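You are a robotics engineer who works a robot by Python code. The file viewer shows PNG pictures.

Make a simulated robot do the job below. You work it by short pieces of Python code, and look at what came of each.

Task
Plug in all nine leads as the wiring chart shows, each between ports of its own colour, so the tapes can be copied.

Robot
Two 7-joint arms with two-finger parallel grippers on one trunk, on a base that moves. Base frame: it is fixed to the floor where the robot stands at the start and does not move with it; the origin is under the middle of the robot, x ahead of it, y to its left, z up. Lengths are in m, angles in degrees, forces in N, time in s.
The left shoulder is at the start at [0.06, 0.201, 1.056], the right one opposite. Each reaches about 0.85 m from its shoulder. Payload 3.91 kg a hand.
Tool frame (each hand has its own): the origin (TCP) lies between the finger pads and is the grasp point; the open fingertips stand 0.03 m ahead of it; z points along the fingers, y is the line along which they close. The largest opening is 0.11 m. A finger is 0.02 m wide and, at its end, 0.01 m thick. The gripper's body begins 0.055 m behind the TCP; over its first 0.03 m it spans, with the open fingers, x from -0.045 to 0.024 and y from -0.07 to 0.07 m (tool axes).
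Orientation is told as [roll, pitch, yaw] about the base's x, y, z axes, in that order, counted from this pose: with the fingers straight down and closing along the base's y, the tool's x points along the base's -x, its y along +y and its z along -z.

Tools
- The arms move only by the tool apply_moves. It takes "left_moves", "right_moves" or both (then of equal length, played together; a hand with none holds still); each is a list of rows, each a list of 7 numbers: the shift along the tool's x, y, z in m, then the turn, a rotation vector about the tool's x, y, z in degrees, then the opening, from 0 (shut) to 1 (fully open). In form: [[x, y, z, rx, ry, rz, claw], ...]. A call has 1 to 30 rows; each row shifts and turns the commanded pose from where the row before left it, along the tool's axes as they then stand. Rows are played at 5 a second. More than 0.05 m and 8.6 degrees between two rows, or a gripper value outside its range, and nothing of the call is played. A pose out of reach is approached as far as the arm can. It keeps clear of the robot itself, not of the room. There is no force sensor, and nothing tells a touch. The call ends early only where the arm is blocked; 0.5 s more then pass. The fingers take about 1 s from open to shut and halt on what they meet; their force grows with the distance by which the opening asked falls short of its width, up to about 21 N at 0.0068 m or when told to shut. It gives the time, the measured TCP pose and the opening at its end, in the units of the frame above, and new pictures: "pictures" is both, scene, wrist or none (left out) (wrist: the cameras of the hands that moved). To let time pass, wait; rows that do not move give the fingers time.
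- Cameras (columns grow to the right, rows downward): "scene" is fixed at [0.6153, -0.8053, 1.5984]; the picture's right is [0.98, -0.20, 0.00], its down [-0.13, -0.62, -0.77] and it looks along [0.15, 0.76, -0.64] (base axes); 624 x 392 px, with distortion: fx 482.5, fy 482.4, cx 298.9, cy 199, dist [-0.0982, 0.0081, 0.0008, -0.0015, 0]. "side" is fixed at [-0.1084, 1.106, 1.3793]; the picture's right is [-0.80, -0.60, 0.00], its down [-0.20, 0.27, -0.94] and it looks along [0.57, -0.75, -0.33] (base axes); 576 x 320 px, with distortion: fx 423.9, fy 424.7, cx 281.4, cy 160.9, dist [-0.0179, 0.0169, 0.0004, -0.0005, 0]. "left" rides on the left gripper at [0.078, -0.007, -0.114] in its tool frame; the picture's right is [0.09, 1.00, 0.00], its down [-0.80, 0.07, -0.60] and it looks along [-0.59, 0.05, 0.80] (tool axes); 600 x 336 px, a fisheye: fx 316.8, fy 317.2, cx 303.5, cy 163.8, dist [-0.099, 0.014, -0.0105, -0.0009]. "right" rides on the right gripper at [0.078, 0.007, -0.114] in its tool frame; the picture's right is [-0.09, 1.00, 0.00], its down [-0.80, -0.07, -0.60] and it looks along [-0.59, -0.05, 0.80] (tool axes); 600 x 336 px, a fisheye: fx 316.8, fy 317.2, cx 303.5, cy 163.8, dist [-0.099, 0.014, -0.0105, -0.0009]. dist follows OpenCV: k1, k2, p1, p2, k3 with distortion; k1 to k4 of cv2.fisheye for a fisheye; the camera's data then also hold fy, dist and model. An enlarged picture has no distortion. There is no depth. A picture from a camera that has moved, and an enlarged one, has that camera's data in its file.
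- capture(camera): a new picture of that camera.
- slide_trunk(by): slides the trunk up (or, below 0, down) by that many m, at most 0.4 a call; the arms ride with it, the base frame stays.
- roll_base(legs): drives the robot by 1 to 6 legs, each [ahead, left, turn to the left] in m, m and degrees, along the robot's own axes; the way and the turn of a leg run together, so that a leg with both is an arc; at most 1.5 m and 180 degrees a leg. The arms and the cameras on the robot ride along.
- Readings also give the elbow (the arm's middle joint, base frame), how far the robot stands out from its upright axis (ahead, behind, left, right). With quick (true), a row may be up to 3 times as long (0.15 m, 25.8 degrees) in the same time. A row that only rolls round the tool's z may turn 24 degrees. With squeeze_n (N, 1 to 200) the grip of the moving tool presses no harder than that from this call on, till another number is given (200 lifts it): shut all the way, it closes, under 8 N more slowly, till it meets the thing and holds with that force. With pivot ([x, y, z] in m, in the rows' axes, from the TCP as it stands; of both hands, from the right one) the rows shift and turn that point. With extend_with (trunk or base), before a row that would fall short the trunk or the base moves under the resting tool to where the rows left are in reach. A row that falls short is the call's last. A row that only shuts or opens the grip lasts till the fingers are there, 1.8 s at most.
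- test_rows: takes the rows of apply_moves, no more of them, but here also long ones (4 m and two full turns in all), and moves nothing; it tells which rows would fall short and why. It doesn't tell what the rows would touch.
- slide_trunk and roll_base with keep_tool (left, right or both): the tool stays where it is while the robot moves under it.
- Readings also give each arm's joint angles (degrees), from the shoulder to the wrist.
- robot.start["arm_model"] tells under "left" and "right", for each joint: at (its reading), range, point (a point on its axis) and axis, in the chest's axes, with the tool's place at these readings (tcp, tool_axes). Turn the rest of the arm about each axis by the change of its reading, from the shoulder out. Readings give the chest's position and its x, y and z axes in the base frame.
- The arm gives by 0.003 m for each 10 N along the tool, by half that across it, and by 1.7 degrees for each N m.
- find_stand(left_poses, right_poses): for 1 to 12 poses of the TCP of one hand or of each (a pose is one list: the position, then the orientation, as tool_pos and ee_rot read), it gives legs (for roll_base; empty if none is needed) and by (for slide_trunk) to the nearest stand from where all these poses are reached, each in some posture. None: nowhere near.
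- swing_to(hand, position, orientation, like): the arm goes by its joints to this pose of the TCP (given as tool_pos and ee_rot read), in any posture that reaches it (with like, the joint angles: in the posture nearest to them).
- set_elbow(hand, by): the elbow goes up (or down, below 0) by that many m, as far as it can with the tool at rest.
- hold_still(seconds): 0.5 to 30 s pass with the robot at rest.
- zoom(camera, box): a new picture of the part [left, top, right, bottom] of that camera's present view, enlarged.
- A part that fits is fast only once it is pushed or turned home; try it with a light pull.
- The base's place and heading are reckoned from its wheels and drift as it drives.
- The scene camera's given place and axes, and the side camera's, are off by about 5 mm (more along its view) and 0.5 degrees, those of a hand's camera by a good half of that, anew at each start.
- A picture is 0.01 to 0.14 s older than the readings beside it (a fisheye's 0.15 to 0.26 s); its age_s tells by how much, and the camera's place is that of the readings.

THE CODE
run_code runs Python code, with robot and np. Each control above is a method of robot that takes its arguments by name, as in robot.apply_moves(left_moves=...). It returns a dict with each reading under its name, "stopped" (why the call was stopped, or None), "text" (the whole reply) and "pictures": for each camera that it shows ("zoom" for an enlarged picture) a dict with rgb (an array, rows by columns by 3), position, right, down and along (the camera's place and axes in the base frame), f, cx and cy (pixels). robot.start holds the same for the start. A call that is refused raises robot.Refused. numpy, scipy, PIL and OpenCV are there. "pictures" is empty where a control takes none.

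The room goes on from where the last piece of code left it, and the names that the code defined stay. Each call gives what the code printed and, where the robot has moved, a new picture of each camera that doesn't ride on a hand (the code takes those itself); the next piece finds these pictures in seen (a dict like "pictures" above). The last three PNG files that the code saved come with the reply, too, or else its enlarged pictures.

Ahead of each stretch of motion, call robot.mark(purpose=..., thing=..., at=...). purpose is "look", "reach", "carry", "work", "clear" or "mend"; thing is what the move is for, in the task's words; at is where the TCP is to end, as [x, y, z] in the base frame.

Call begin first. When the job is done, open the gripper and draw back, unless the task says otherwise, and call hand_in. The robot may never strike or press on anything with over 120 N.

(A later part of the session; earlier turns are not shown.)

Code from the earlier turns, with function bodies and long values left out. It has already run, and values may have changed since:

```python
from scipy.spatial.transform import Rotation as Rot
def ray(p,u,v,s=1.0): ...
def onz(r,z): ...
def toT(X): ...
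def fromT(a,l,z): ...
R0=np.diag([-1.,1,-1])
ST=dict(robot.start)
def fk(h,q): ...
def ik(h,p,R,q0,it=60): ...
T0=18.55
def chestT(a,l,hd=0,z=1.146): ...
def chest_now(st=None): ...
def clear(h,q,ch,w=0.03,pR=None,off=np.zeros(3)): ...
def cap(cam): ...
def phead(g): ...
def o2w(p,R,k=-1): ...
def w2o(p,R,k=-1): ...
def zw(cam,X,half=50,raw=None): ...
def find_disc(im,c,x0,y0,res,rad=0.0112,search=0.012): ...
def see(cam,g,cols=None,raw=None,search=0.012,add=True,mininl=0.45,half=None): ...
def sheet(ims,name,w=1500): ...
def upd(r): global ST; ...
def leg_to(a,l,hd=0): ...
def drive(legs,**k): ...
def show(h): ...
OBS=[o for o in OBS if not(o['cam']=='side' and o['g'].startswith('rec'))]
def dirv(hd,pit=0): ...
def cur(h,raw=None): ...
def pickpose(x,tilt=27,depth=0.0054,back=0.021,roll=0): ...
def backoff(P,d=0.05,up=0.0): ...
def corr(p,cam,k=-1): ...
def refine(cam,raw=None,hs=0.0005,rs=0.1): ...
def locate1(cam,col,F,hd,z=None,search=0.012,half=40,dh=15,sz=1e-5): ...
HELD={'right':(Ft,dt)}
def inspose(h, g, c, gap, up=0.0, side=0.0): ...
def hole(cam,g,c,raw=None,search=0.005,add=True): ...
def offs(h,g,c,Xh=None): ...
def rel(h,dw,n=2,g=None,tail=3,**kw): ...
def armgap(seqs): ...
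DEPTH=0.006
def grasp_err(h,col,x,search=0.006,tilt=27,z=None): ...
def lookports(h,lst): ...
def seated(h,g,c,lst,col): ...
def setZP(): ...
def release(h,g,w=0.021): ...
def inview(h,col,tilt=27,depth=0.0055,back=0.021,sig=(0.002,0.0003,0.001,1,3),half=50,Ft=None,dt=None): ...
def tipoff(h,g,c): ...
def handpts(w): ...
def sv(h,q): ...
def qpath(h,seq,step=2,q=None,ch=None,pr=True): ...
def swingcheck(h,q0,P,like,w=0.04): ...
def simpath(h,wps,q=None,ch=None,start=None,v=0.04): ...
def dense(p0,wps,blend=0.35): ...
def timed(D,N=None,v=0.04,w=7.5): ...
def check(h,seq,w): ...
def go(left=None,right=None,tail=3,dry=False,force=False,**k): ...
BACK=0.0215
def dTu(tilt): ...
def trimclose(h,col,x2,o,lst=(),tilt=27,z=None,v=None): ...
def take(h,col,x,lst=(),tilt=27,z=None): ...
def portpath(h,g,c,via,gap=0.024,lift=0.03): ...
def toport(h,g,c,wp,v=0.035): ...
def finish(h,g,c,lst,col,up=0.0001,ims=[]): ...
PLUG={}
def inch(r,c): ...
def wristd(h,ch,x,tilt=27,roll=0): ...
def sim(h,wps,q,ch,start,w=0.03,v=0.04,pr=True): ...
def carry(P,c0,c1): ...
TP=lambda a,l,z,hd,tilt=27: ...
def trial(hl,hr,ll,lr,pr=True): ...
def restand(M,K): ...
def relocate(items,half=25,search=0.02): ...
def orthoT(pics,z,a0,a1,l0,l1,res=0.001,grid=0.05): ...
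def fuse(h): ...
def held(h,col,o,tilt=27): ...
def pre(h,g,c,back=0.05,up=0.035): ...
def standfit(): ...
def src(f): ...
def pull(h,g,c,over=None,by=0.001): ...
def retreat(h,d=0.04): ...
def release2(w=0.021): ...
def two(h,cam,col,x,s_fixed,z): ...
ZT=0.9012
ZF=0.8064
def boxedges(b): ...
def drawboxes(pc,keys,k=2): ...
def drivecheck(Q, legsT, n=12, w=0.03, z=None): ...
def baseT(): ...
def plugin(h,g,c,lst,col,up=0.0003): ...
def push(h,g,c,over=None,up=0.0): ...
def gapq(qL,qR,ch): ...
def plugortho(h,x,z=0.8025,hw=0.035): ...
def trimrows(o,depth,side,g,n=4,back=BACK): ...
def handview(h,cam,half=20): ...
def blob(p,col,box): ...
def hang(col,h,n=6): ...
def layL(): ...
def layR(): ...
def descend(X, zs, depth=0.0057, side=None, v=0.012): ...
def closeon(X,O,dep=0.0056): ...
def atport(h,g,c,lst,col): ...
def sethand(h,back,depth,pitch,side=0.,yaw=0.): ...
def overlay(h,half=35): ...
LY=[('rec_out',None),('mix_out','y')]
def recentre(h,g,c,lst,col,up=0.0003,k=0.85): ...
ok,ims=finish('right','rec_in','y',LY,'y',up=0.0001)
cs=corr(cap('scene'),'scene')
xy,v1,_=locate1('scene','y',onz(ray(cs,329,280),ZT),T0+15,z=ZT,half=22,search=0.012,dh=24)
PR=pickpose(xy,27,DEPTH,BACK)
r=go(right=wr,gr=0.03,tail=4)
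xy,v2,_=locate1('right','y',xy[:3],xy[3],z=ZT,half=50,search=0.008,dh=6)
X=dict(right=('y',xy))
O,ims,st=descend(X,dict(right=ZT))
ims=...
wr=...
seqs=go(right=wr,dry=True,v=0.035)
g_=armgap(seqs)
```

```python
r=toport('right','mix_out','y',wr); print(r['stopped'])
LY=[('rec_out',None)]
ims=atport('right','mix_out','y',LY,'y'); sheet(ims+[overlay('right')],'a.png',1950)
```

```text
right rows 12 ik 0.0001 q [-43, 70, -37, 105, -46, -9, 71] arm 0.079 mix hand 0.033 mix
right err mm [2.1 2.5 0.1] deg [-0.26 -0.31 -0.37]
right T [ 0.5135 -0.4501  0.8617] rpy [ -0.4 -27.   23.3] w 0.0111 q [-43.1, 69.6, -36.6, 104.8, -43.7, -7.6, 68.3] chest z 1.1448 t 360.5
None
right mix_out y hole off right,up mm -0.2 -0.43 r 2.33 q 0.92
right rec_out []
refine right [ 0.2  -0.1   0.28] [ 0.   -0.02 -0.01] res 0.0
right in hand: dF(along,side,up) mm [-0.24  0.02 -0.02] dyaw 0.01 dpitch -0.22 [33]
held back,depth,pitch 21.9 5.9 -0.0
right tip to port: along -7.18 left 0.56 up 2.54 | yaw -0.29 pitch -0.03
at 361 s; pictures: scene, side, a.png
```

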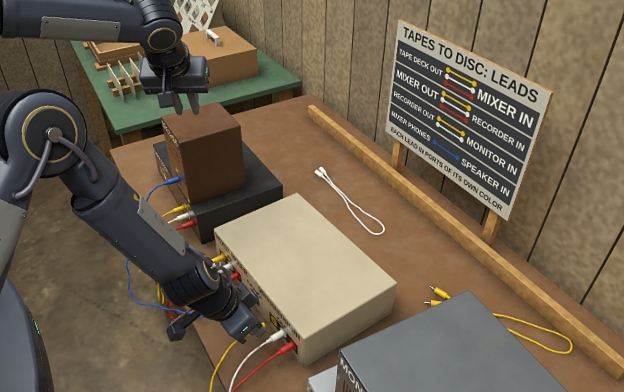

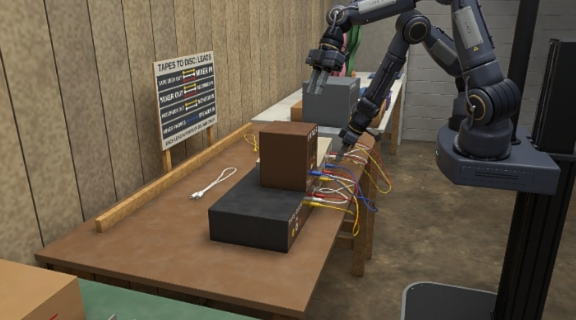

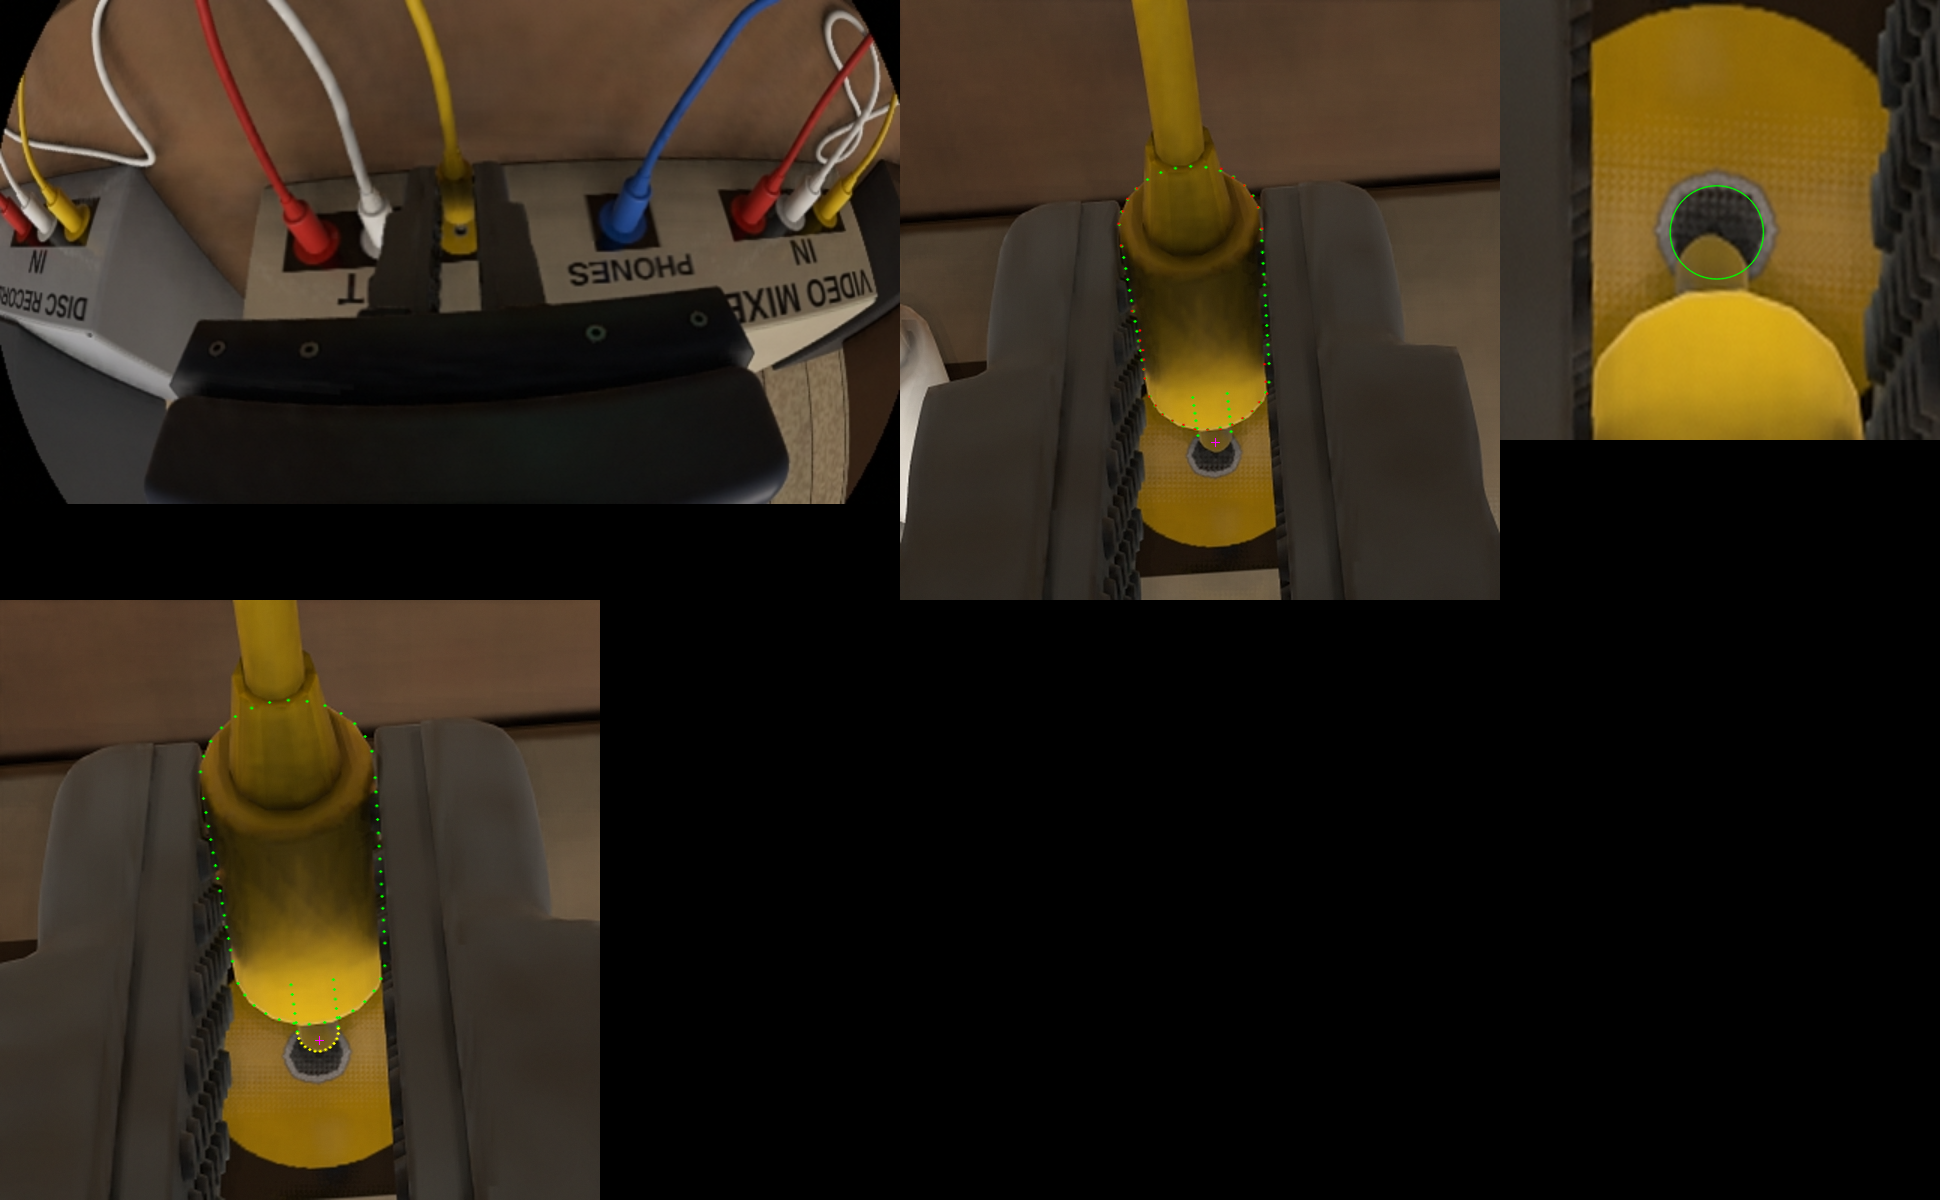

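```python
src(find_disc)
raw=cap('right'); ims=[see('right',g,c,raw=raw,search=0.003,add=False) for g,c in[('mix_ph','b'),('mix_out','r'),('mix_in','r'),('mix_in','y'),('rec_in','y')]]
sheet(ims,'a.png',1950)
```

```text
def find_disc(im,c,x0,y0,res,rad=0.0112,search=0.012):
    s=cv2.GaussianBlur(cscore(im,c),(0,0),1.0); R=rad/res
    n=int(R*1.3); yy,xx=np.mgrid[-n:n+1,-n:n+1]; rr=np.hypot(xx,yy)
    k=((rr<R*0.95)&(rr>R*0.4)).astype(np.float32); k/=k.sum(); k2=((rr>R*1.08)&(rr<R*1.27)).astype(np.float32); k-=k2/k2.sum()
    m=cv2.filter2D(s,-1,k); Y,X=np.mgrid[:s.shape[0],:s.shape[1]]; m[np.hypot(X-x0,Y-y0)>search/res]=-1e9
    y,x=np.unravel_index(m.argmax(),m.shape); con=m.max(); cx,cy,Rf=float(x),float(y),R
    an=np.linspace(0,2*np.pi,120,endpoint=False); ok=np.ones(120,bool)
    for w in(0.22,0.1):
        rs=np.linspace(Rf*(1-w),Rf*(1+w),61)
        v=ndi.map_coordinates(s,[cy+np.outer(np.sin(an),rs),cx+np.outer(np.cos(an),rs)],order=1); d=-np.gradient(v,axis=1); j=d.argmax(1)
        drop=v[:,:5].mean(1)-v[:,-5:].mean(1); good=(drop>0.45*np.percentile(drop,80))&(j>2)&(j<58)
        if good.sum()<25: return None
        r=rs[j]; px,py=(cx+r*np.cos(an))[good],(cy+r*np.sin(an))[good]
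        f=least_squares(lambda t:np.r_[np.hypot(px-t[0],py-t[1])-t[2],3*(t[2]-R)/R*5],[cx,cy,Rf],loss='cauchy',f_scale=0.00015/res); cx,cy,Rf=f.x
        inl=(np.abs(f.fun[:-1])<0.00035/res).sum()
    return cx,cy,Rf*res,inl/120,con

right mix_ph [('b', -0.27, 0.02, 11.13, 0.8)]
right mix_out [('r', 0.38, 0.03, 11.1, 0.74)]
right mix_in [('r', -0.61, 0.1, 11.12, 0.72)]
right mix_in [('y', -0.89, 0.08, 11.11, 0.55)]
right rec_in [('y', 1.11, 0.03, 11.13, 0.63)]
at 361 s; pictures: a.png
```

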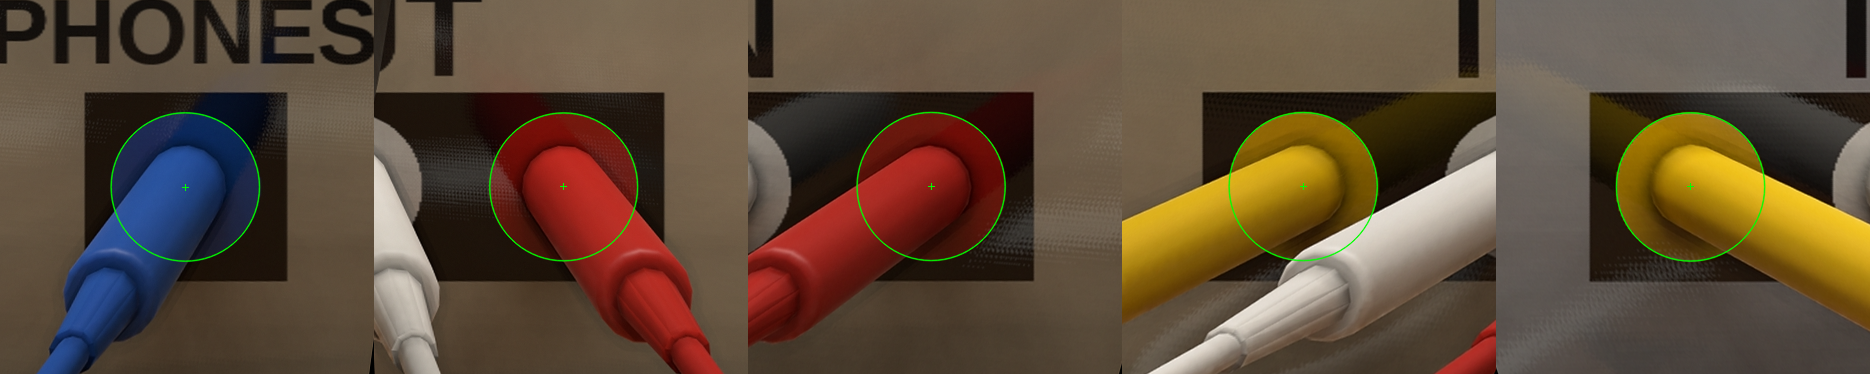

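```python
def plugin(h,g,c,lst,col,up=0.0003):
    P2=inspose(h,g,c,0.0172,up); p,R=cur(h); Ft,dt=HELD[h]
    if np.degrees(Rot.from_matrix(P2[1]@R.T).magnitude())<0.6: P2=(P2[0]+P2[1]@(Ft+0.007*dt)-R@(Ft+0.007*dt),R)
    go(**{h:[P2]},N=2); n=len(OBS); Xh,q,hv=hole(h,g,c,search=0.003)
    if q<0.75: del OBS[n:]
    lookports(h,lst); refine(h,hs=0.0008); offs(h,g,c); e=tipoff(h,g,c)
    if np.hypot(e[1],e[2]-up)>(0.0016 if e[0]<-0.0018 else 0.0009) or e[0]>-0.0002: print('NOT CENTRED'); return False,[hv]
    # the arm settles with some scatter: take out only part of the error seen
    return finish(h,g,c,lst,col,up+0.25*(e[2]-up),[hv])
LY=[('mix_ph','b'),('mix_out','r'),('mix_in','r'),('rec_in','y')]
lookports('right',LY); refine('right',hs=0.0008); offs('right','mix_out','y')
ok,ims=plugin('right','mix_out','y',LY,'y',up=0.0003); print(ok)
sheet(ims,'a.png',1700)
```

```text
right mix_ph [('b', -0.27, 0.02, 11.12, 0.79)]
right mix_out [('r', 0.38, 0.03, 11.1, 0.75)]
right mix_in [('r', -0.61, 0.09, 11.11, 0.72)]
right rec_in [('y', 1.11, 0.02, 11.13, 0.62)]
refine right [ 0.97  0.16 -0.22] [ 0.01 -0.02  0.01] res 0.05
right tip to port: along -6.36 left 0.55 up 2.06 | yaw -0.27 pitch -0.02
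right rows 2 ik 0.0001 q [-42, 70, -36, 104, -44, -7, 68] arm 0.074 mix hand 0.033 mix
right err mm [-2.1  0.3 -3.1] deg [-0.08 -0.01 -0.09]
right T [ 0.5157 -0.45    0.8587] rpy [ -0.4 -27.   23.3] w 0.0111 q [-42.8, 70.4, -36.7, 104.2, -43.4, -7.8, 68.2] chest z 1.1448 t 362.0
right mix_out y hole off right,up mm -0.38 0.72 r 2.27 q 1.0
right mix_ph [('b', -0.35, 0.65, 11.09, 0.8)]
right mix_out [('r', -0.4, 0.77, 11.06, 0.73)]
right mix_in [('r', -0.47, 0.59, 11.09, 0.72)]
right rec_in [('y', -0.62, 0.87, 11.04, 0.62)]
refine right [ 0.08 -0.21 -0.62] [ 0.01  0.03 -0.06] res 0.03
right tip to port: along -4.65 left 0.29 up -2.31 | yaw -0.26 pitch -0.04
NOT CENTRED
False
at 362 s; pictures: scene, side, a.png
```

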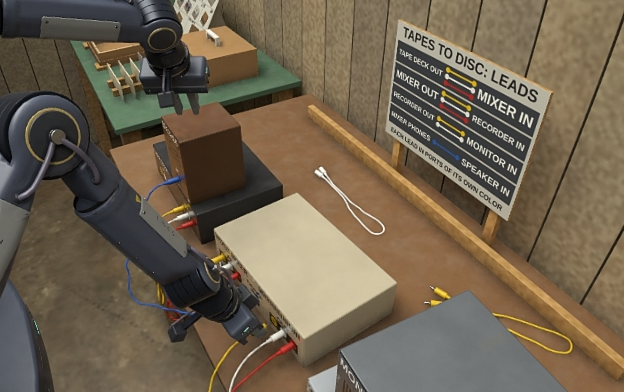

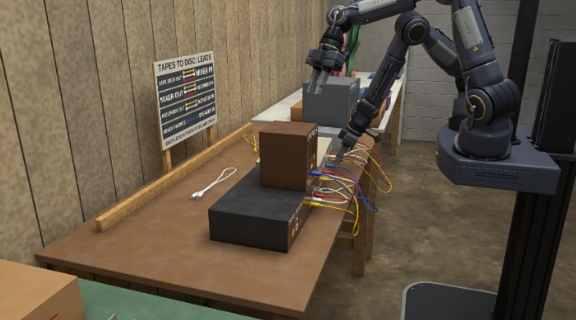

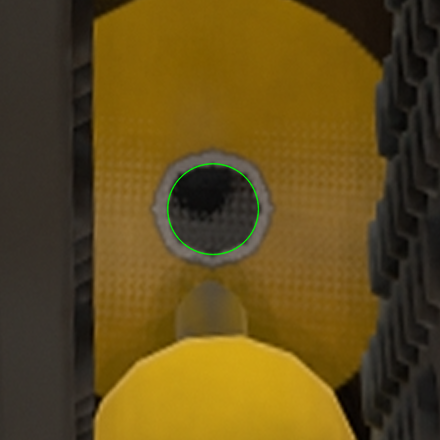

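```python
dI=dirv(phead('mix_out'))
rel('right',np.array([0,0,0.0018])+0.0022*dI,2,tail=3); show('right')
lookports('right',LY); refine('right',hs=0.0008); offs('right','mix_out','y'); e=tipoff('right','mix_out','y'); ims=[overlay('right')]
if np.hypot(e[1],e[2]-0.0003)<0.0011 and e[0]<-0.0005:
    ok,ims=finish('right','mix_out','y',LY,'y',0.0003+0.3*(e[2]-0.0003),ims); print(ok)
sheet(ims,'a.png',1900)
```

```text
right T [ 0.5159 -0.4501  0.8601] rpy [ -0.4 -27.   23.3] w 0.0111 q [-42.5, 70.0, -36.3, 104.1, -43.7, -7.4, 68.1] chest z 1.1448 t 363.1
right mix_ph [('b', 0.98, -1.73, 11.15, 0.8)]
right mix_out [('r', 1.89, -2.04, 11.13, 0.74)]
right mix_in [('r', 0.55, -1.61, 11.15, 0.72)]
right rec_in [('y', 2.74, -2.19, 11.13, 0.63)]
refine right [0.4  1.63 1.12] [-0.05 -0.08  0.05] res 0.05
right tip to port: along -3.32 left 0.25 up -0.6 | yaw -0.26 pitch -0.01
right mix_ph [('b', -0.15, -1.26, 11.13, 0.75)]
right mix_out [('r', 0.34, -1.36, 11.09, 0.76)]
right mix_in [('r', -0.32, -1.21, 11.1, 0.73)]
right rec_in [('y', 1.0, -1.49, 11.12, 0.62)]
refine right [0.44 0.22 0.92] [-0.01 -0.03  0.03] res 0.01
right in hand: dF(along,side,up) mm [0.11 0.04 0.02] dyaw 0.11 dpitch 0.19 [35]
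right SEAT 0.09 (home ~ +0.1, short ~ -2) | along 0.42 left 0.03 up -0.2 pitch -0.48
right mix_ph [('b', 1.5, 0.28, 11.03, 0.74)]
right mix_out [('r', 0.73, 0.13, 11.01, 0.77)]
right mix_in [('r', 1.91, 0.35, 11.01, 0.73)]
right rec_in [('y', -0.29, 0.07, 10.99, 0.62)]
refine right [-1.21  0.7   0.38] [-0.06 -0.    0.02] res 0.03
right in hand: dF(along,side,up) mm [0.14 0.01 0.01] dyaw 0.02 dpitch 0.13 [35]
right SEAT 0.05 (home ~ +0.1, short ~ -2) | along 0.4 left -0.02 up -0.21 pitch 0.03
True
at 366 s; pictures: scene, side, a.png
```

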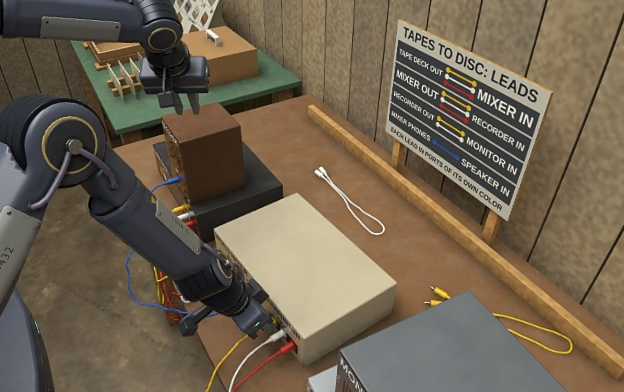

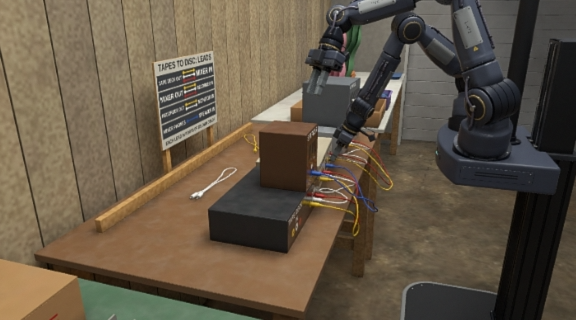

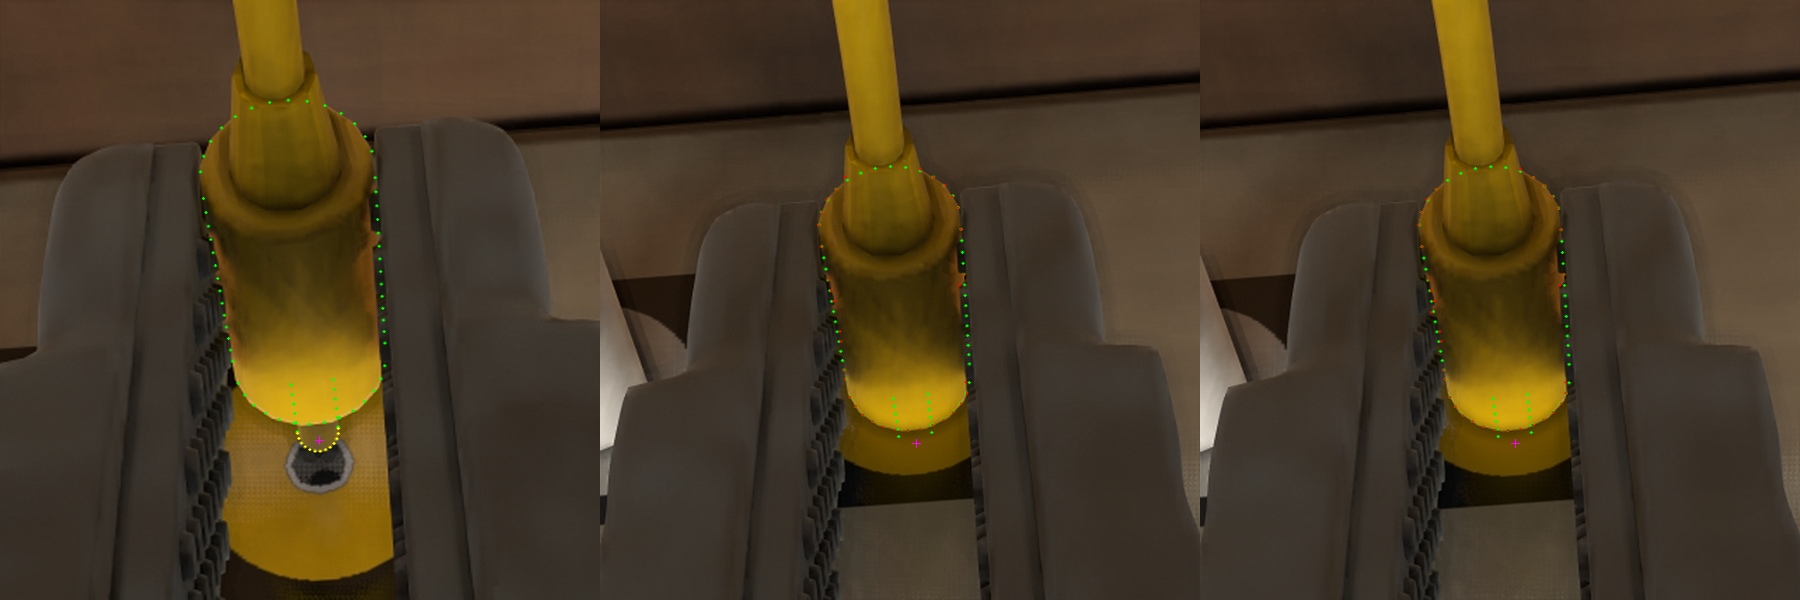

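```python
TR=TP(0.52,-0.56,1.12,60,27)
c0=chestT(*baseT(),1.1448); best=[]
for FAR in[(0.325,-0.39,0),(0.325,-0.36,0)]:
    c1=chestT(*FAR,1.1448); P=pickpose(PLUG['Y3f'],27,DEPTH,BACK); print('--',FAR)
    for q0 in([-6,25,-5,88,6,54,-64],[-20,25,-22,88,15,54,-60],[-35,28,-38,88,22,54,-55]):
        q,e=ik('right',c0[1].T@(TR[0]-c0[0]),c0[1].T@TR[1],q0); print(q.round(),round(e,4),end=' ')
        qq,_=sim('right',[backoff(P,0.06,0.08),backoff(P,0.035),P],q,c1,carry(TR,c0,c1))
    P=pickpose(PLUG['W3f'],27,DEPTH,BACK); sim('left',[backoff(P,0.03,0.1),backoff(P,0.035),P],ST['left_joint angles'],c1,carry(cur('left'),c0,c1))
wr=[retreat('right'),TP(0.485,-0.48,1.0,15,27),TR]
seqs=go(right=wr,gr=0.026,dry=True); armgap(seqs); q=qpath('right',seqs['right'],3)
c1=chestT(0.325,-0.37,0,1.1448); P=pickpose(PLUG['Y3f'],27,DEPTH,BACK); sim('right',[backoff(P,0.06,0.08),backoff(P,0.035),P],q,c1,carry(TR,c0,c1))
```

```text
-- (0.325, -0.39, 0)
[ -5.  24.  -5.  94.   7.  49. -66.] 0.0 right q [12, 73, 4, 57, 1, 58, -116] err 0.0 minsv 0.074 endsv 0.074 dq 4.1 N 12 arm 0.017 mon hand 0.026 table
[-16.  25. -20.  94.  16.  50. -72.] 0.0 right q [7, 74, -7, 57, 13, 59, -123] err 0.0 minsv 0.074 endsv 0.074 dq 4.2 N 12 arm 0.028 mon hand 0.026 table
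[-25.  27. -33.  94.  24.  52. -78.] 0.0 right q [2, 74, -16, 57, 24, 61, -128] err 0.0 minsv 0.074 endsv 0.074 dq 4.2 N 12 arm 0.038 mon hand 0.026 table
left q [-15, 81, -48, 67, 1, 38, 86] err 0.0 minsv 0.083 endsv 0.083 dq 2.2 N 12 arm 0.088 spk hand 0.026 table
-- (0.325, -0.36, 0)
[ -5.  24.  -5.  94.   7.  49. -66.] 0.0 right q [14, 73, 4, 55, 1, 61, -119] err 0.0 minsv 0.073 endsv 0.073 dq 4.4 N 12 arm 0.018 mon hand 0.026 table
[-16.  25. -20.  94.  16.  50. -72.] 0.0 right q [9, 73, -8, 55, 13, 61, -125] err 0.0 minsv 0.073 endsv 0.073 dq 4.5 N 12 arm 0.031 mon hand 0.026 table
[-25.  27. -33.  94.  24.  52. -78.] 0.0 right q [5, 74, -17, 55, 23, 63, -130] err 0.0 minsv 0.072 endsv 0.072 dq 4.5 N 12 arm 0.042 mon hand 0.026 table
left q [-19, 82, -48, 67, 1, 39, 89] err 0.0 minsv 0.083 endsv 0.083 dq 2.5 N 11 arm 0.075 spk hand 0.026 table
right rows 12 ik 0.0 q [30, 29, 42, 94, -22, 52, -43] arm 0.072 mix hand 0.021 mix
every row is in reach
arm gap 0.105
0 [-39, 67, -32, 102, -46, -3, 67] 0.0 sv 0.044
3 [-33, 43, -22, 113, -55, 7, 56] 0.0 sv 0.033
6 [2, 29, 14, 111, -42, 24, 12] 0.0 sv 0.049
9 [25, 28, 38, 100, -25, 43, -32] 0.0 sv 0.085
11 [30, 29, 42, 94, -22, 52, -43] 0.0 sv 0.095
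right q [28, 79, 39, 56, -38, 65, -100] err 0.0 minsv 0.073 endsv 0.073 dq 3.9 N 12 arm -0.027 mon hand 0.026 table
at 366 s; pictures: scene, side
```

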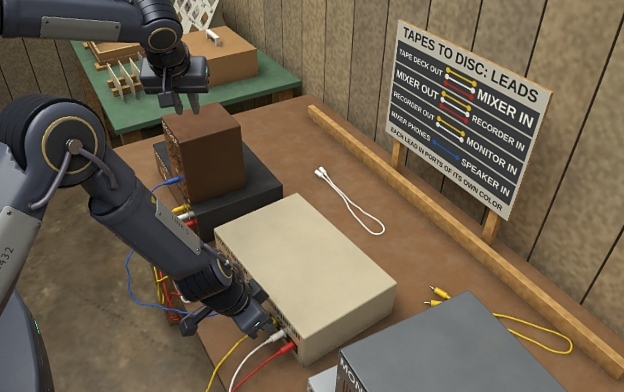

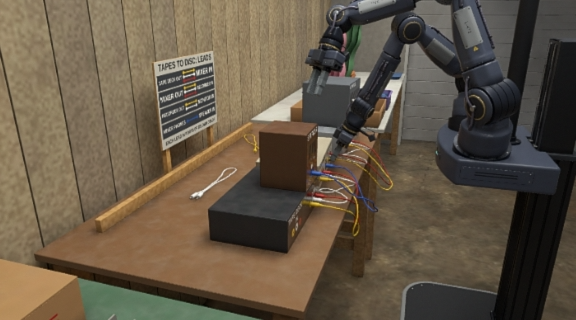

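```python
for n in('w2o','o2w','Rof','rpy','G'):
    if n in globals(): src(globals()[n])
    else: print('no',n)
ch=o2w(*chest_now())
w1=[retreat('right'),TP(0.475,-0.465,0.985,8,27)]
seqs=go(right=w1,gr=0.026,dry=True); qa=qpath('right',seqs['right'],pr=False)
qb,e=ik('right',ch[1].T@(TR[0]-ch[0]),ch[1].T@TR[1],[-25,27,-33,94,24,52,-78]); print(qa.round(),qb.round())
for t in np.linspace(0,1,9):
    q=qa*(1-t)+qb*t; p,R,_,_=fk('right',q); a,b=clear('right',q,ch); print(toT(ch[1]@p+ch[0]),a,b,gapq(np.array(ST['left_joint angles']),q,ch))
```

```text
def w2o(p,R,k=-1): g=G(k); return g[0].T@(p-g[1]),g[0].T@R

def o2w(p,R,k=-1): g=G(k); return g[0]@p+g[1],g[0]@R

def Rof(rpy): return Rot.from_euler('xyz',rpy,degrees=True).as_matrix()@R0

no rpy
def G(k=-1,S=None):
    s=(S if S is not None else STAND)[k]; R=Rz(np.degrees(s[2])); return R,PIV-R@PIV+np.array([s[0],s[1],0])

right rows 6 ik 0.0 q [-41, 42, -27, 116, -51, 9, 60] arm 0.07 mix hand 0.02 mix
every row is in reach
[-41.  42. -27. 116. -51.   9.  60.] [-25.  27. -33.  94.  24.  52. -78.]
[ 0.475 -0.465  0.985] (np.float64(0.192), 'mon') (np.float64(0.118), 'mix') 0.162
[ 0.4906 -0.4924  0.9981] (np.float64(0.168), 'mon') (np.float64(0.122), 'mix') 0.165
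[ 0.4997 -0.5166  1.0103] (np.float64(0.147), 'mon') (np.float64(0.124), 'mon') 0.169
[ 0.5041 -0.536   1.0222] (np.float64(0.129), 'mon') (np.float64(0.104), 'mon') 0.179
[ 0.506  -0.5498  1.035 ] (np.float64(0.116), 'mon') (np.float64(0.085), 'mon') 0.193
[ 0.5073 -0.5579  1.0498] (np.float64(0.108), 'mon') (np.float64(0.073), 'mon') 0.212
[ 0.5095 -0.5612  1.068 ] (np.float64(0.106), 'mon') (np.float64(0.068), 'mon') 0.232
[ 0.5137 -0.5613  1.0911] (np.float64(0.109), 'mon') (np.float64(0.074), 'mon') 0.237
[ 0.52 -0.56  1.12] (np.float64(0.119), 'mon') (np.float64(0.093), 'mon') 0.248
at 366 s; pictures: scene, side
```

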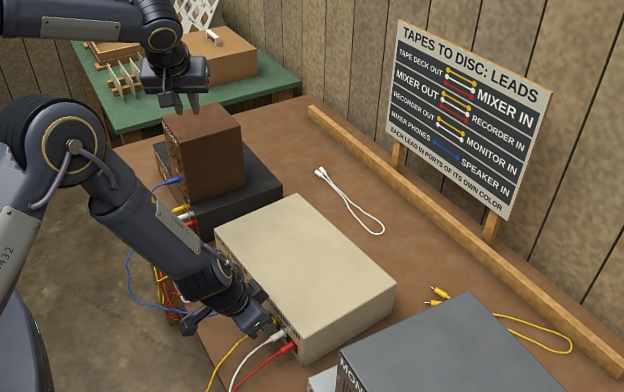

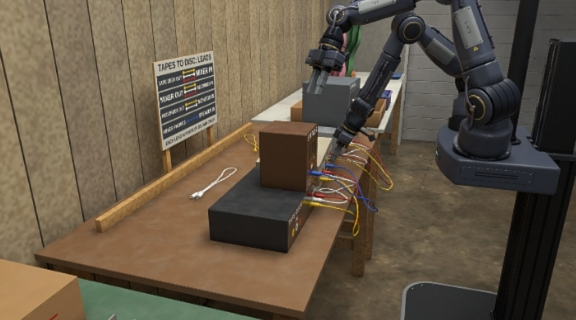

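```python
def swing(h,P,like):
    p,R=w2o(*P[:2]); e=Rot.from_matrix(R@R0.T).as_euler('xyz',degrees=True)
    r=upd(robot.swing_to(hand=h,position=p.tolist(),orientation=e.tolist(),like=[float(x) for x in like])); show(h); return r
release('right','mix_out')
r=go(right=w1,gr=0.024,tail=0); print(r['stopped'])
robot.mark(purpose='reach',thing='yellow lead and white lead at the back',at=backoff(pickpose(PLUG['Y3f'],27,DEPTH,BACK),0.035)[0].round(3).tolist())
r=swing('right',TR,qb); print(r['stopped'])
FAR=(0.322,-0.375,0); drivecheck({h:ST[h+'_joint angles'] for h in('left','right')},[baseT(),FAR])
```

```text
right width 0.0212
right rows 6 ik 0.0 q [-41, 42, -27, 116, -51, 9, 60] arm 0.071 mix hand 0.021 mix
right err mm [-1.3  0.4 -0.7] deg [-0.07 -0.26  0.08]
right T [ 0.4739 -0.4642  0.9843] rpy [ -0.2 -27.2  26.7] w 0.0243 q [-41.2, 41.8, -26.7, 116.7, -56.0, 8.4, 65.8] chest z 1.1453 t 368.9
None
right T [ 0.5193 -0.5594  1.1195] rpy [  0.2 -26.8  78.5] w 0.0243 q [-23.3, 26.3, -30.2, 93.7, 21.8, 51.9, -76.6] chest z 1.1444 t 373.0
None
{'leftarm': (0.115, 'spk'), 'lefthand': (0.109, 'spk'), 'rightarm': (0.116, 'mon'), 'righthand': (0.086, 'mon')}
at 373 s; pictures: scene, side
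```

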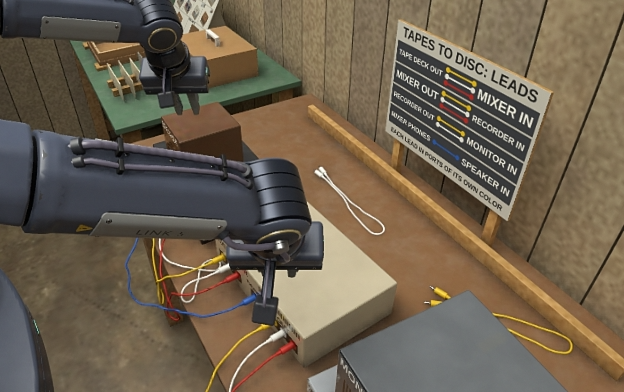

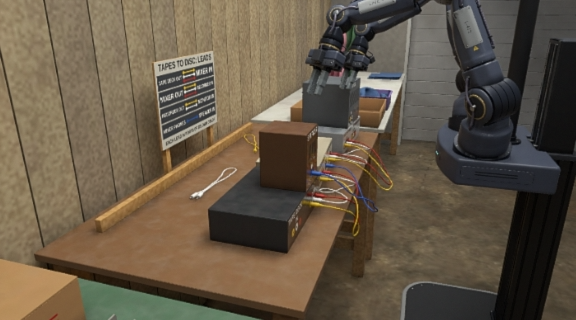

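```python
fuse('right')
zs=[zw('right',fromT(a,l,0.805),22) for a,l in[(0.96,-0.72),(0.93,-0.62),(0.89,-0.56)]]
o1=orthoT([corr(z,'right') for z in zs],0.803,0.82,1.06,-0.80,-0.49,0.0004)
r=drive([leg_to(*FAR)]); print(r['stopped']); upd(robot.hold_still(seconds=0.5)); show('left');show('right')
sheet([o1,cap('left')['rgb'],cap('right')['rgb']],'a.png',1400)
```

```text
fuse right [-0.61  0.38  0.18] [-0.06 -0.02 -0.07]
base [ 0.3171 -0.3754  0.    ] 0.67 t 375.6
None
left T [ 0.8571 -0.1304  1.1706] rpy [ -0.4 -26.9  79.1] w 0.0213 q [-49.0, 39.1, -55.8, 83.0, -13.7, 59.5, 66.9] chest z 1.144 t 376.1
right T [ 0.8375 -0.5364  1.1188] rpy [  0.3 -26.8  78.9] w 0.0243 q [-23.3, 26.3, -30.2, 93.6, 21.8, 51.9, -76.6] chest z 1.144 t 376.1
at 376 s; pictures: scene, side, a.png
```

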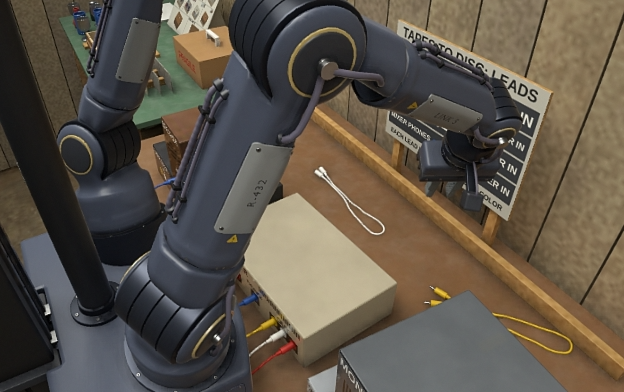

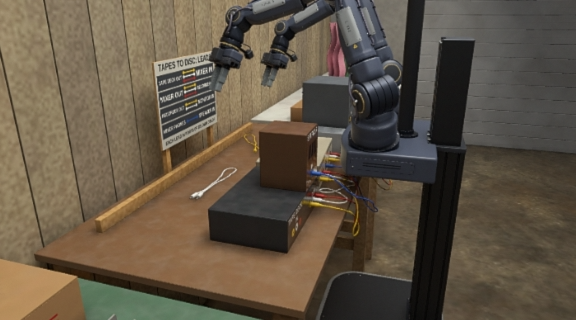

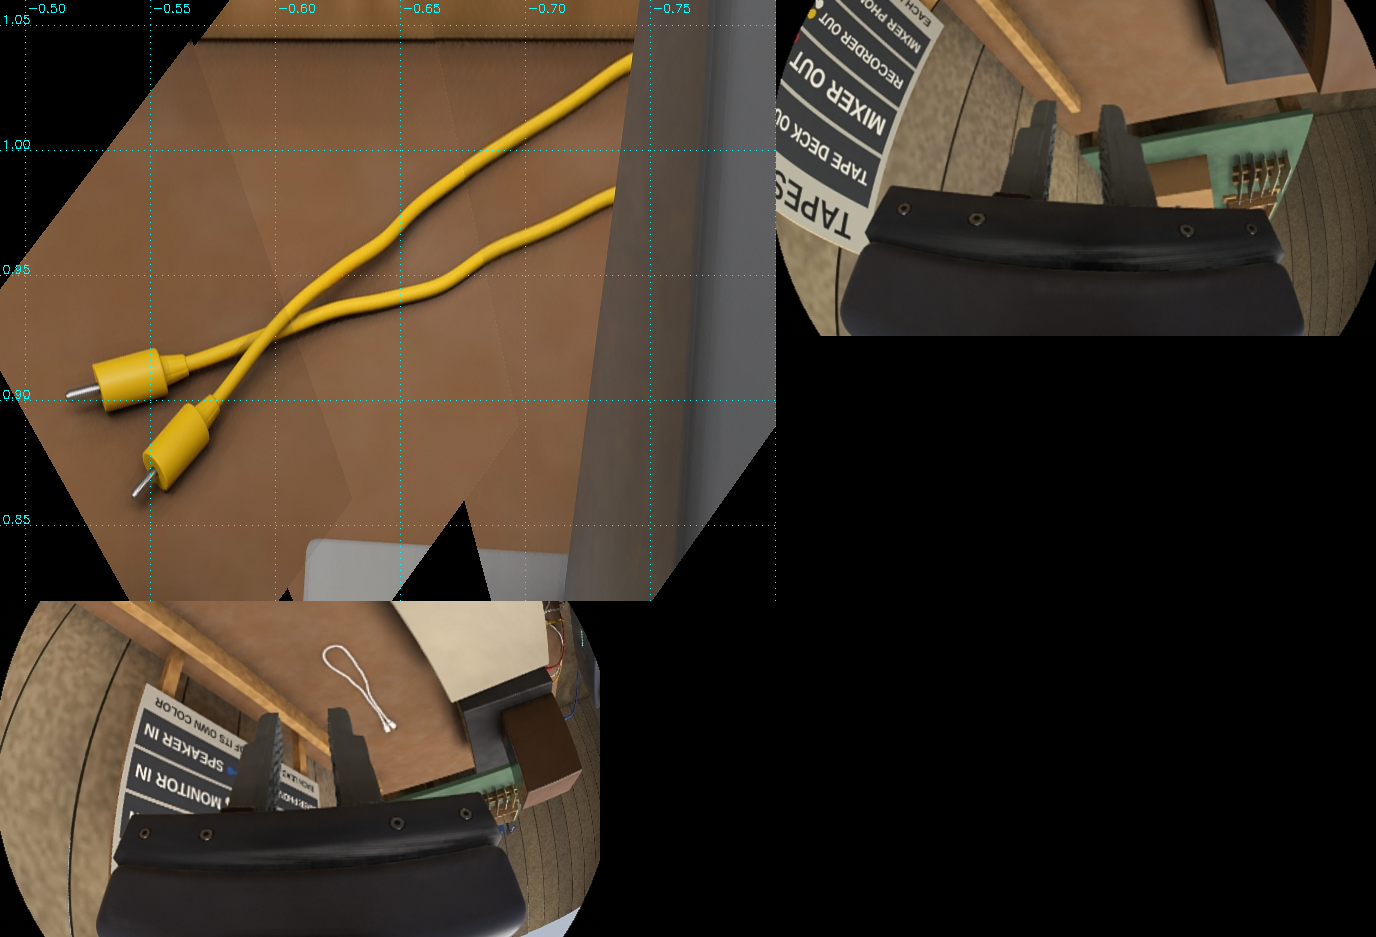

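```python
fuse('right')
ims=relocate([('right','W3f'),('right','W3n')],half=14,search=0.006)
ch=o2w(*chest_now())
for k in('Y3n','Y3f'):
    P=pickpose(PLUG[k],27,DEPTH,BACK); q,_=sim('right',[backoff(P,0.06,0.08),backoff(P,0.035),P],ST['right_joint angles'],ch,cur('right'))
    lift=[(P[0]+[0,0,0.04],P[1]),TP(0.93,-0.62,1.05,95,32),TP(0.96,-0.62,1.28,40,52),TP(1.0,-0.50,1.54,0,88)]; sim('right',lift,q,ch,P)
sheet(ims,'a.png',1800)
```

```text
fuse right [-0.56  1.5   0.48] [-0.06  0.02 -0.01]
right w front T [ 0.9236 -0.0351  0.8071] head 83.5 [45]
right w front T [ 0.9049 -0.0423  0.8071] head 95.6 [50]
stand [-0.0012 -0.0035 -0.0059] res mm [-0.4 -0.6  0.4  0.6]
base [ 0.3187 -0.3774  0.    ] 0.61
right q [5, 78, -14, 46, 9, 76, -149] err 0.0 minsv 0.061 endsv 0.064 dq 3.8 N 17 arm 0.043 mon hand 0.026 table
right q [-55, 39, -67, 52, 13, 20, 2] err 0.0 minsv 0.053 endsv 0.068 dq 5.8 N 25 arm 0.046 mon hand 0.033 table
right q [5, 74, -15, 55, 21, 62, -127] err 0.0 minsv 0.072 endsv 0.072 dq 4.4 N 12 arm 0.036 mon hand 0.026 table
right q [-55, 39, -67, 52, 14, 20, 2] err 0.0 minsv 0.053 endsv 0.068 dq 5.9 N 23 arm 0.039 mon hand 0.033 table
at 376 s; pictures: a.png
```

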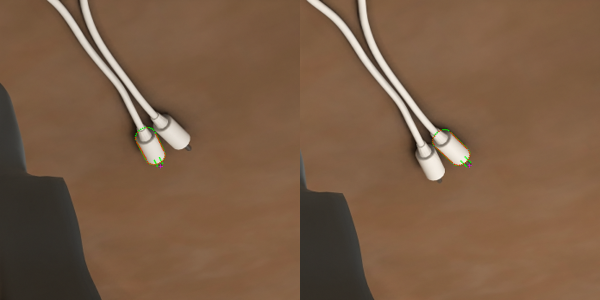

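```python
PR=pickpose(PLUG['Y3n'],27,DEPTH,BACK); PW=pickpose(PLUG['W3f'],27,DEPTH,-0.007)
wr=[backoff(PR,0.06,0.08),backoff(PR,0.035)]; wl=[backoff(PW,0.03,0.10),backoff(PW,0.012,0.014)]
seqs=go(left=wl,right=wr,gl=0.012,gr=0.026,dry=True); g_=armgap(seqs); assert g_>0.05
r=go(left=wl,right=wr,gl=0.012,gr=0.026,tail=4); print(r['stopped'])
fuse('left');fuse('right')
xy,v2,_=locate1('right','y',PLUG['Y3n'][:3],PLUG['Y3n'][3],z=ZF,half=55,search=0.008,dh=9)
xw,v1,_=locate1('left','w',PLUG['W3f'][:3],PLUG['W3f'][3],z=ZF,half=55,search=0.005,dh=3)
xn,v3,_=locate1('left','w',PLUG['W3n'][:3],PLUG['W3n'][3],z=ZF,half=55,search=0.005,dh=3)
sheet([v1,v3,v2,plugortho('left',xw),plugortho('right',xy),cap('left')['rgb']],'a.png',1800)
```

```text
left rows 16 ik 0.0001 q [-15, 78, -48, 64, 0, 41, 84] arm 0.083 spk hand 0.051 table
right rows 16 ik 0.0 q [5, 76, -14, 43, 9, 81, -148] arm 0.051 mon hand 0.058 table
every row is in reach
arm gap 0.251
left rows 16 ik 0.0001 q [-15, 78, -48, 64, 0, 41, 84] arm 0.083 spk hand 0.051 table
right rows 16 ik 0.0 q [5, 76, -14, 43, 9, 81, -148] arm 0.051 mon hand 0.058 table
left err mm [ 2.3 -0.  -1.4] deg [ 0.18  0.13 -0.08]
left T [ 0.9278 -0.0414  0.8546] rpy [  0.1 -27.2 100.8] w 0.0123 q [-15.6, 78.5, -48.3, 64.1, -0.1, 41.0, 84.6] chest z 1.1455 t 380.5
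right err mm [-0.2  0.5  0.7] deg [-0.24 -0.12 -0.32]
right T [ 0.902  -0.5811  0.8632] rpy [  0.2 -26.8 157.4] w 0.0253 q [4.7, 75.7, -13.8, 44.1, 8.5, 80.0, -148.0] chest z 1.1455 t 380.5
None
fuse left [ 0.75 -0.16 -0.26] [-0.02  0.02  0.01]
fuse right [ 0.32  0.14 -0.27] [ 0.04  0.02 -0.02]
right y front T [ 0.8722 -0.5535  0.8064] head 139.2 [50]
left w front T [ 0.9268 -0.0342  0.8064] head 83.4 [33]
left w front T [ 0.9077 -0.0415  0.8064] head 96.0 [47]
at 381 s; pictures: scene, side, a.png
```

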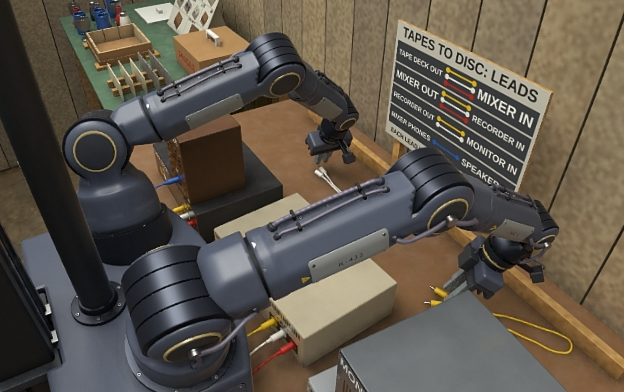

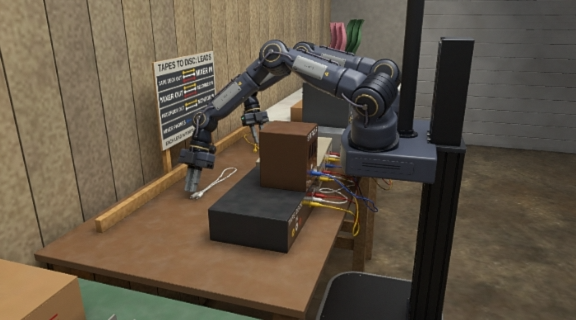

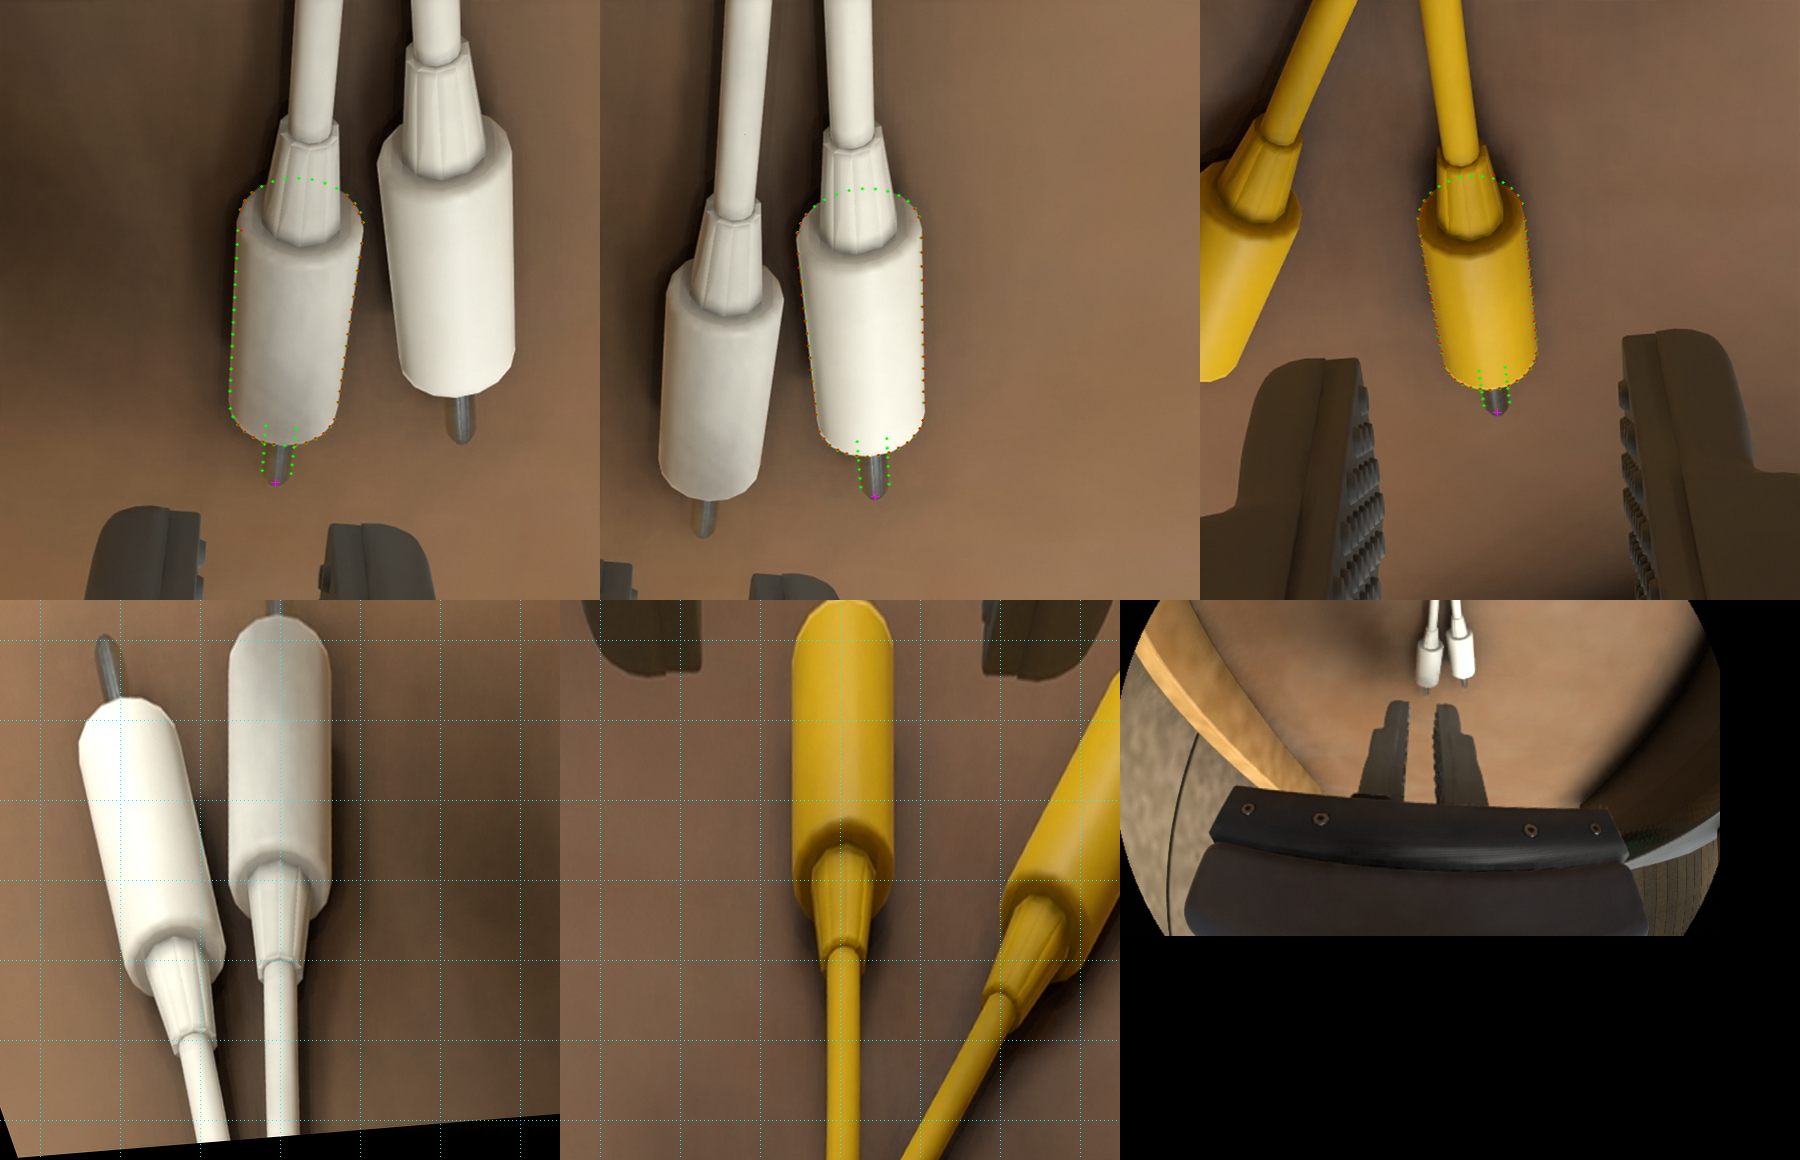

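```python
PW=pickpose(xw,27,0.0054,-0.008); PR=pickpose(xy,27,0.0057,BACK)
robot.mark(purpose='reach',thing='tip of the white plug and the yellow plug',at=PR[0].round(3).tolist())
r=go(left=[(PW[0]+[0,0,0.012],PW[1]),PW],right=[PR],v=0.012); print(r['stopped'])
fuse('left');fuse('right')
_,ow,v1=grasp_err('left','w',xw,search=0.003,z=ZF); _,oy,v2=grasp_err('right','y',xy,z=ZF)
sheet([v1,v2],'a.png',1300)
```

```text
left rows 5 ik 0.0001 q [-12, 81, -48, 61, 0, 41, 85] arm 0.076 spk hand 0.027 table
right rows 5 ik 0.0001 q [5, 79, -13, 45, 9, 77, -148] arm 0.042 mon hand 0.027 table
left err mm [-1.5  0.4  1.1] deg [-0.24 -0.32 -0.11]
left T [ 0.9259 -0.0302  0.8331] rpy [ -0.3 -26.7 102. ] w 0.0123 q [-12.9, 80.7, -47.8, 62.0, 0.6, 40.0, 85.1] chest z 1.1455 t 382.2
right err mm [-0.2 -0.8  0.9] deg [ 0.08 -0.03  0.35]
right T [ 0.8917 -0.5714  0.8326] rpy [ -0.1 -27.  158.2] w 0.0253 q [5.1, 77.9, -13.0, 46.1, 8.3, 75.8, -148.7] chest z 1.1455 t 382.2
None
fuse left [-0.12 -0.24  0.14] [ 0.01 -0.01 -0.04]
fuse right [-0.03 -0.25  0.5 ] [-0.05  0.    0.05]
left w front T [ 0.9264 -0.0342  0.8064] head 83.5 [40]
left back,side,depth mm [-8.86 -0.78  4.39]
right y front T [ 0.872  -0.5532  0.8064] head 138.8 [53]
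right back,side,depth mm [21.81 -0.54  5.21]
at 382 s; pictures: scene, side, a.png
```

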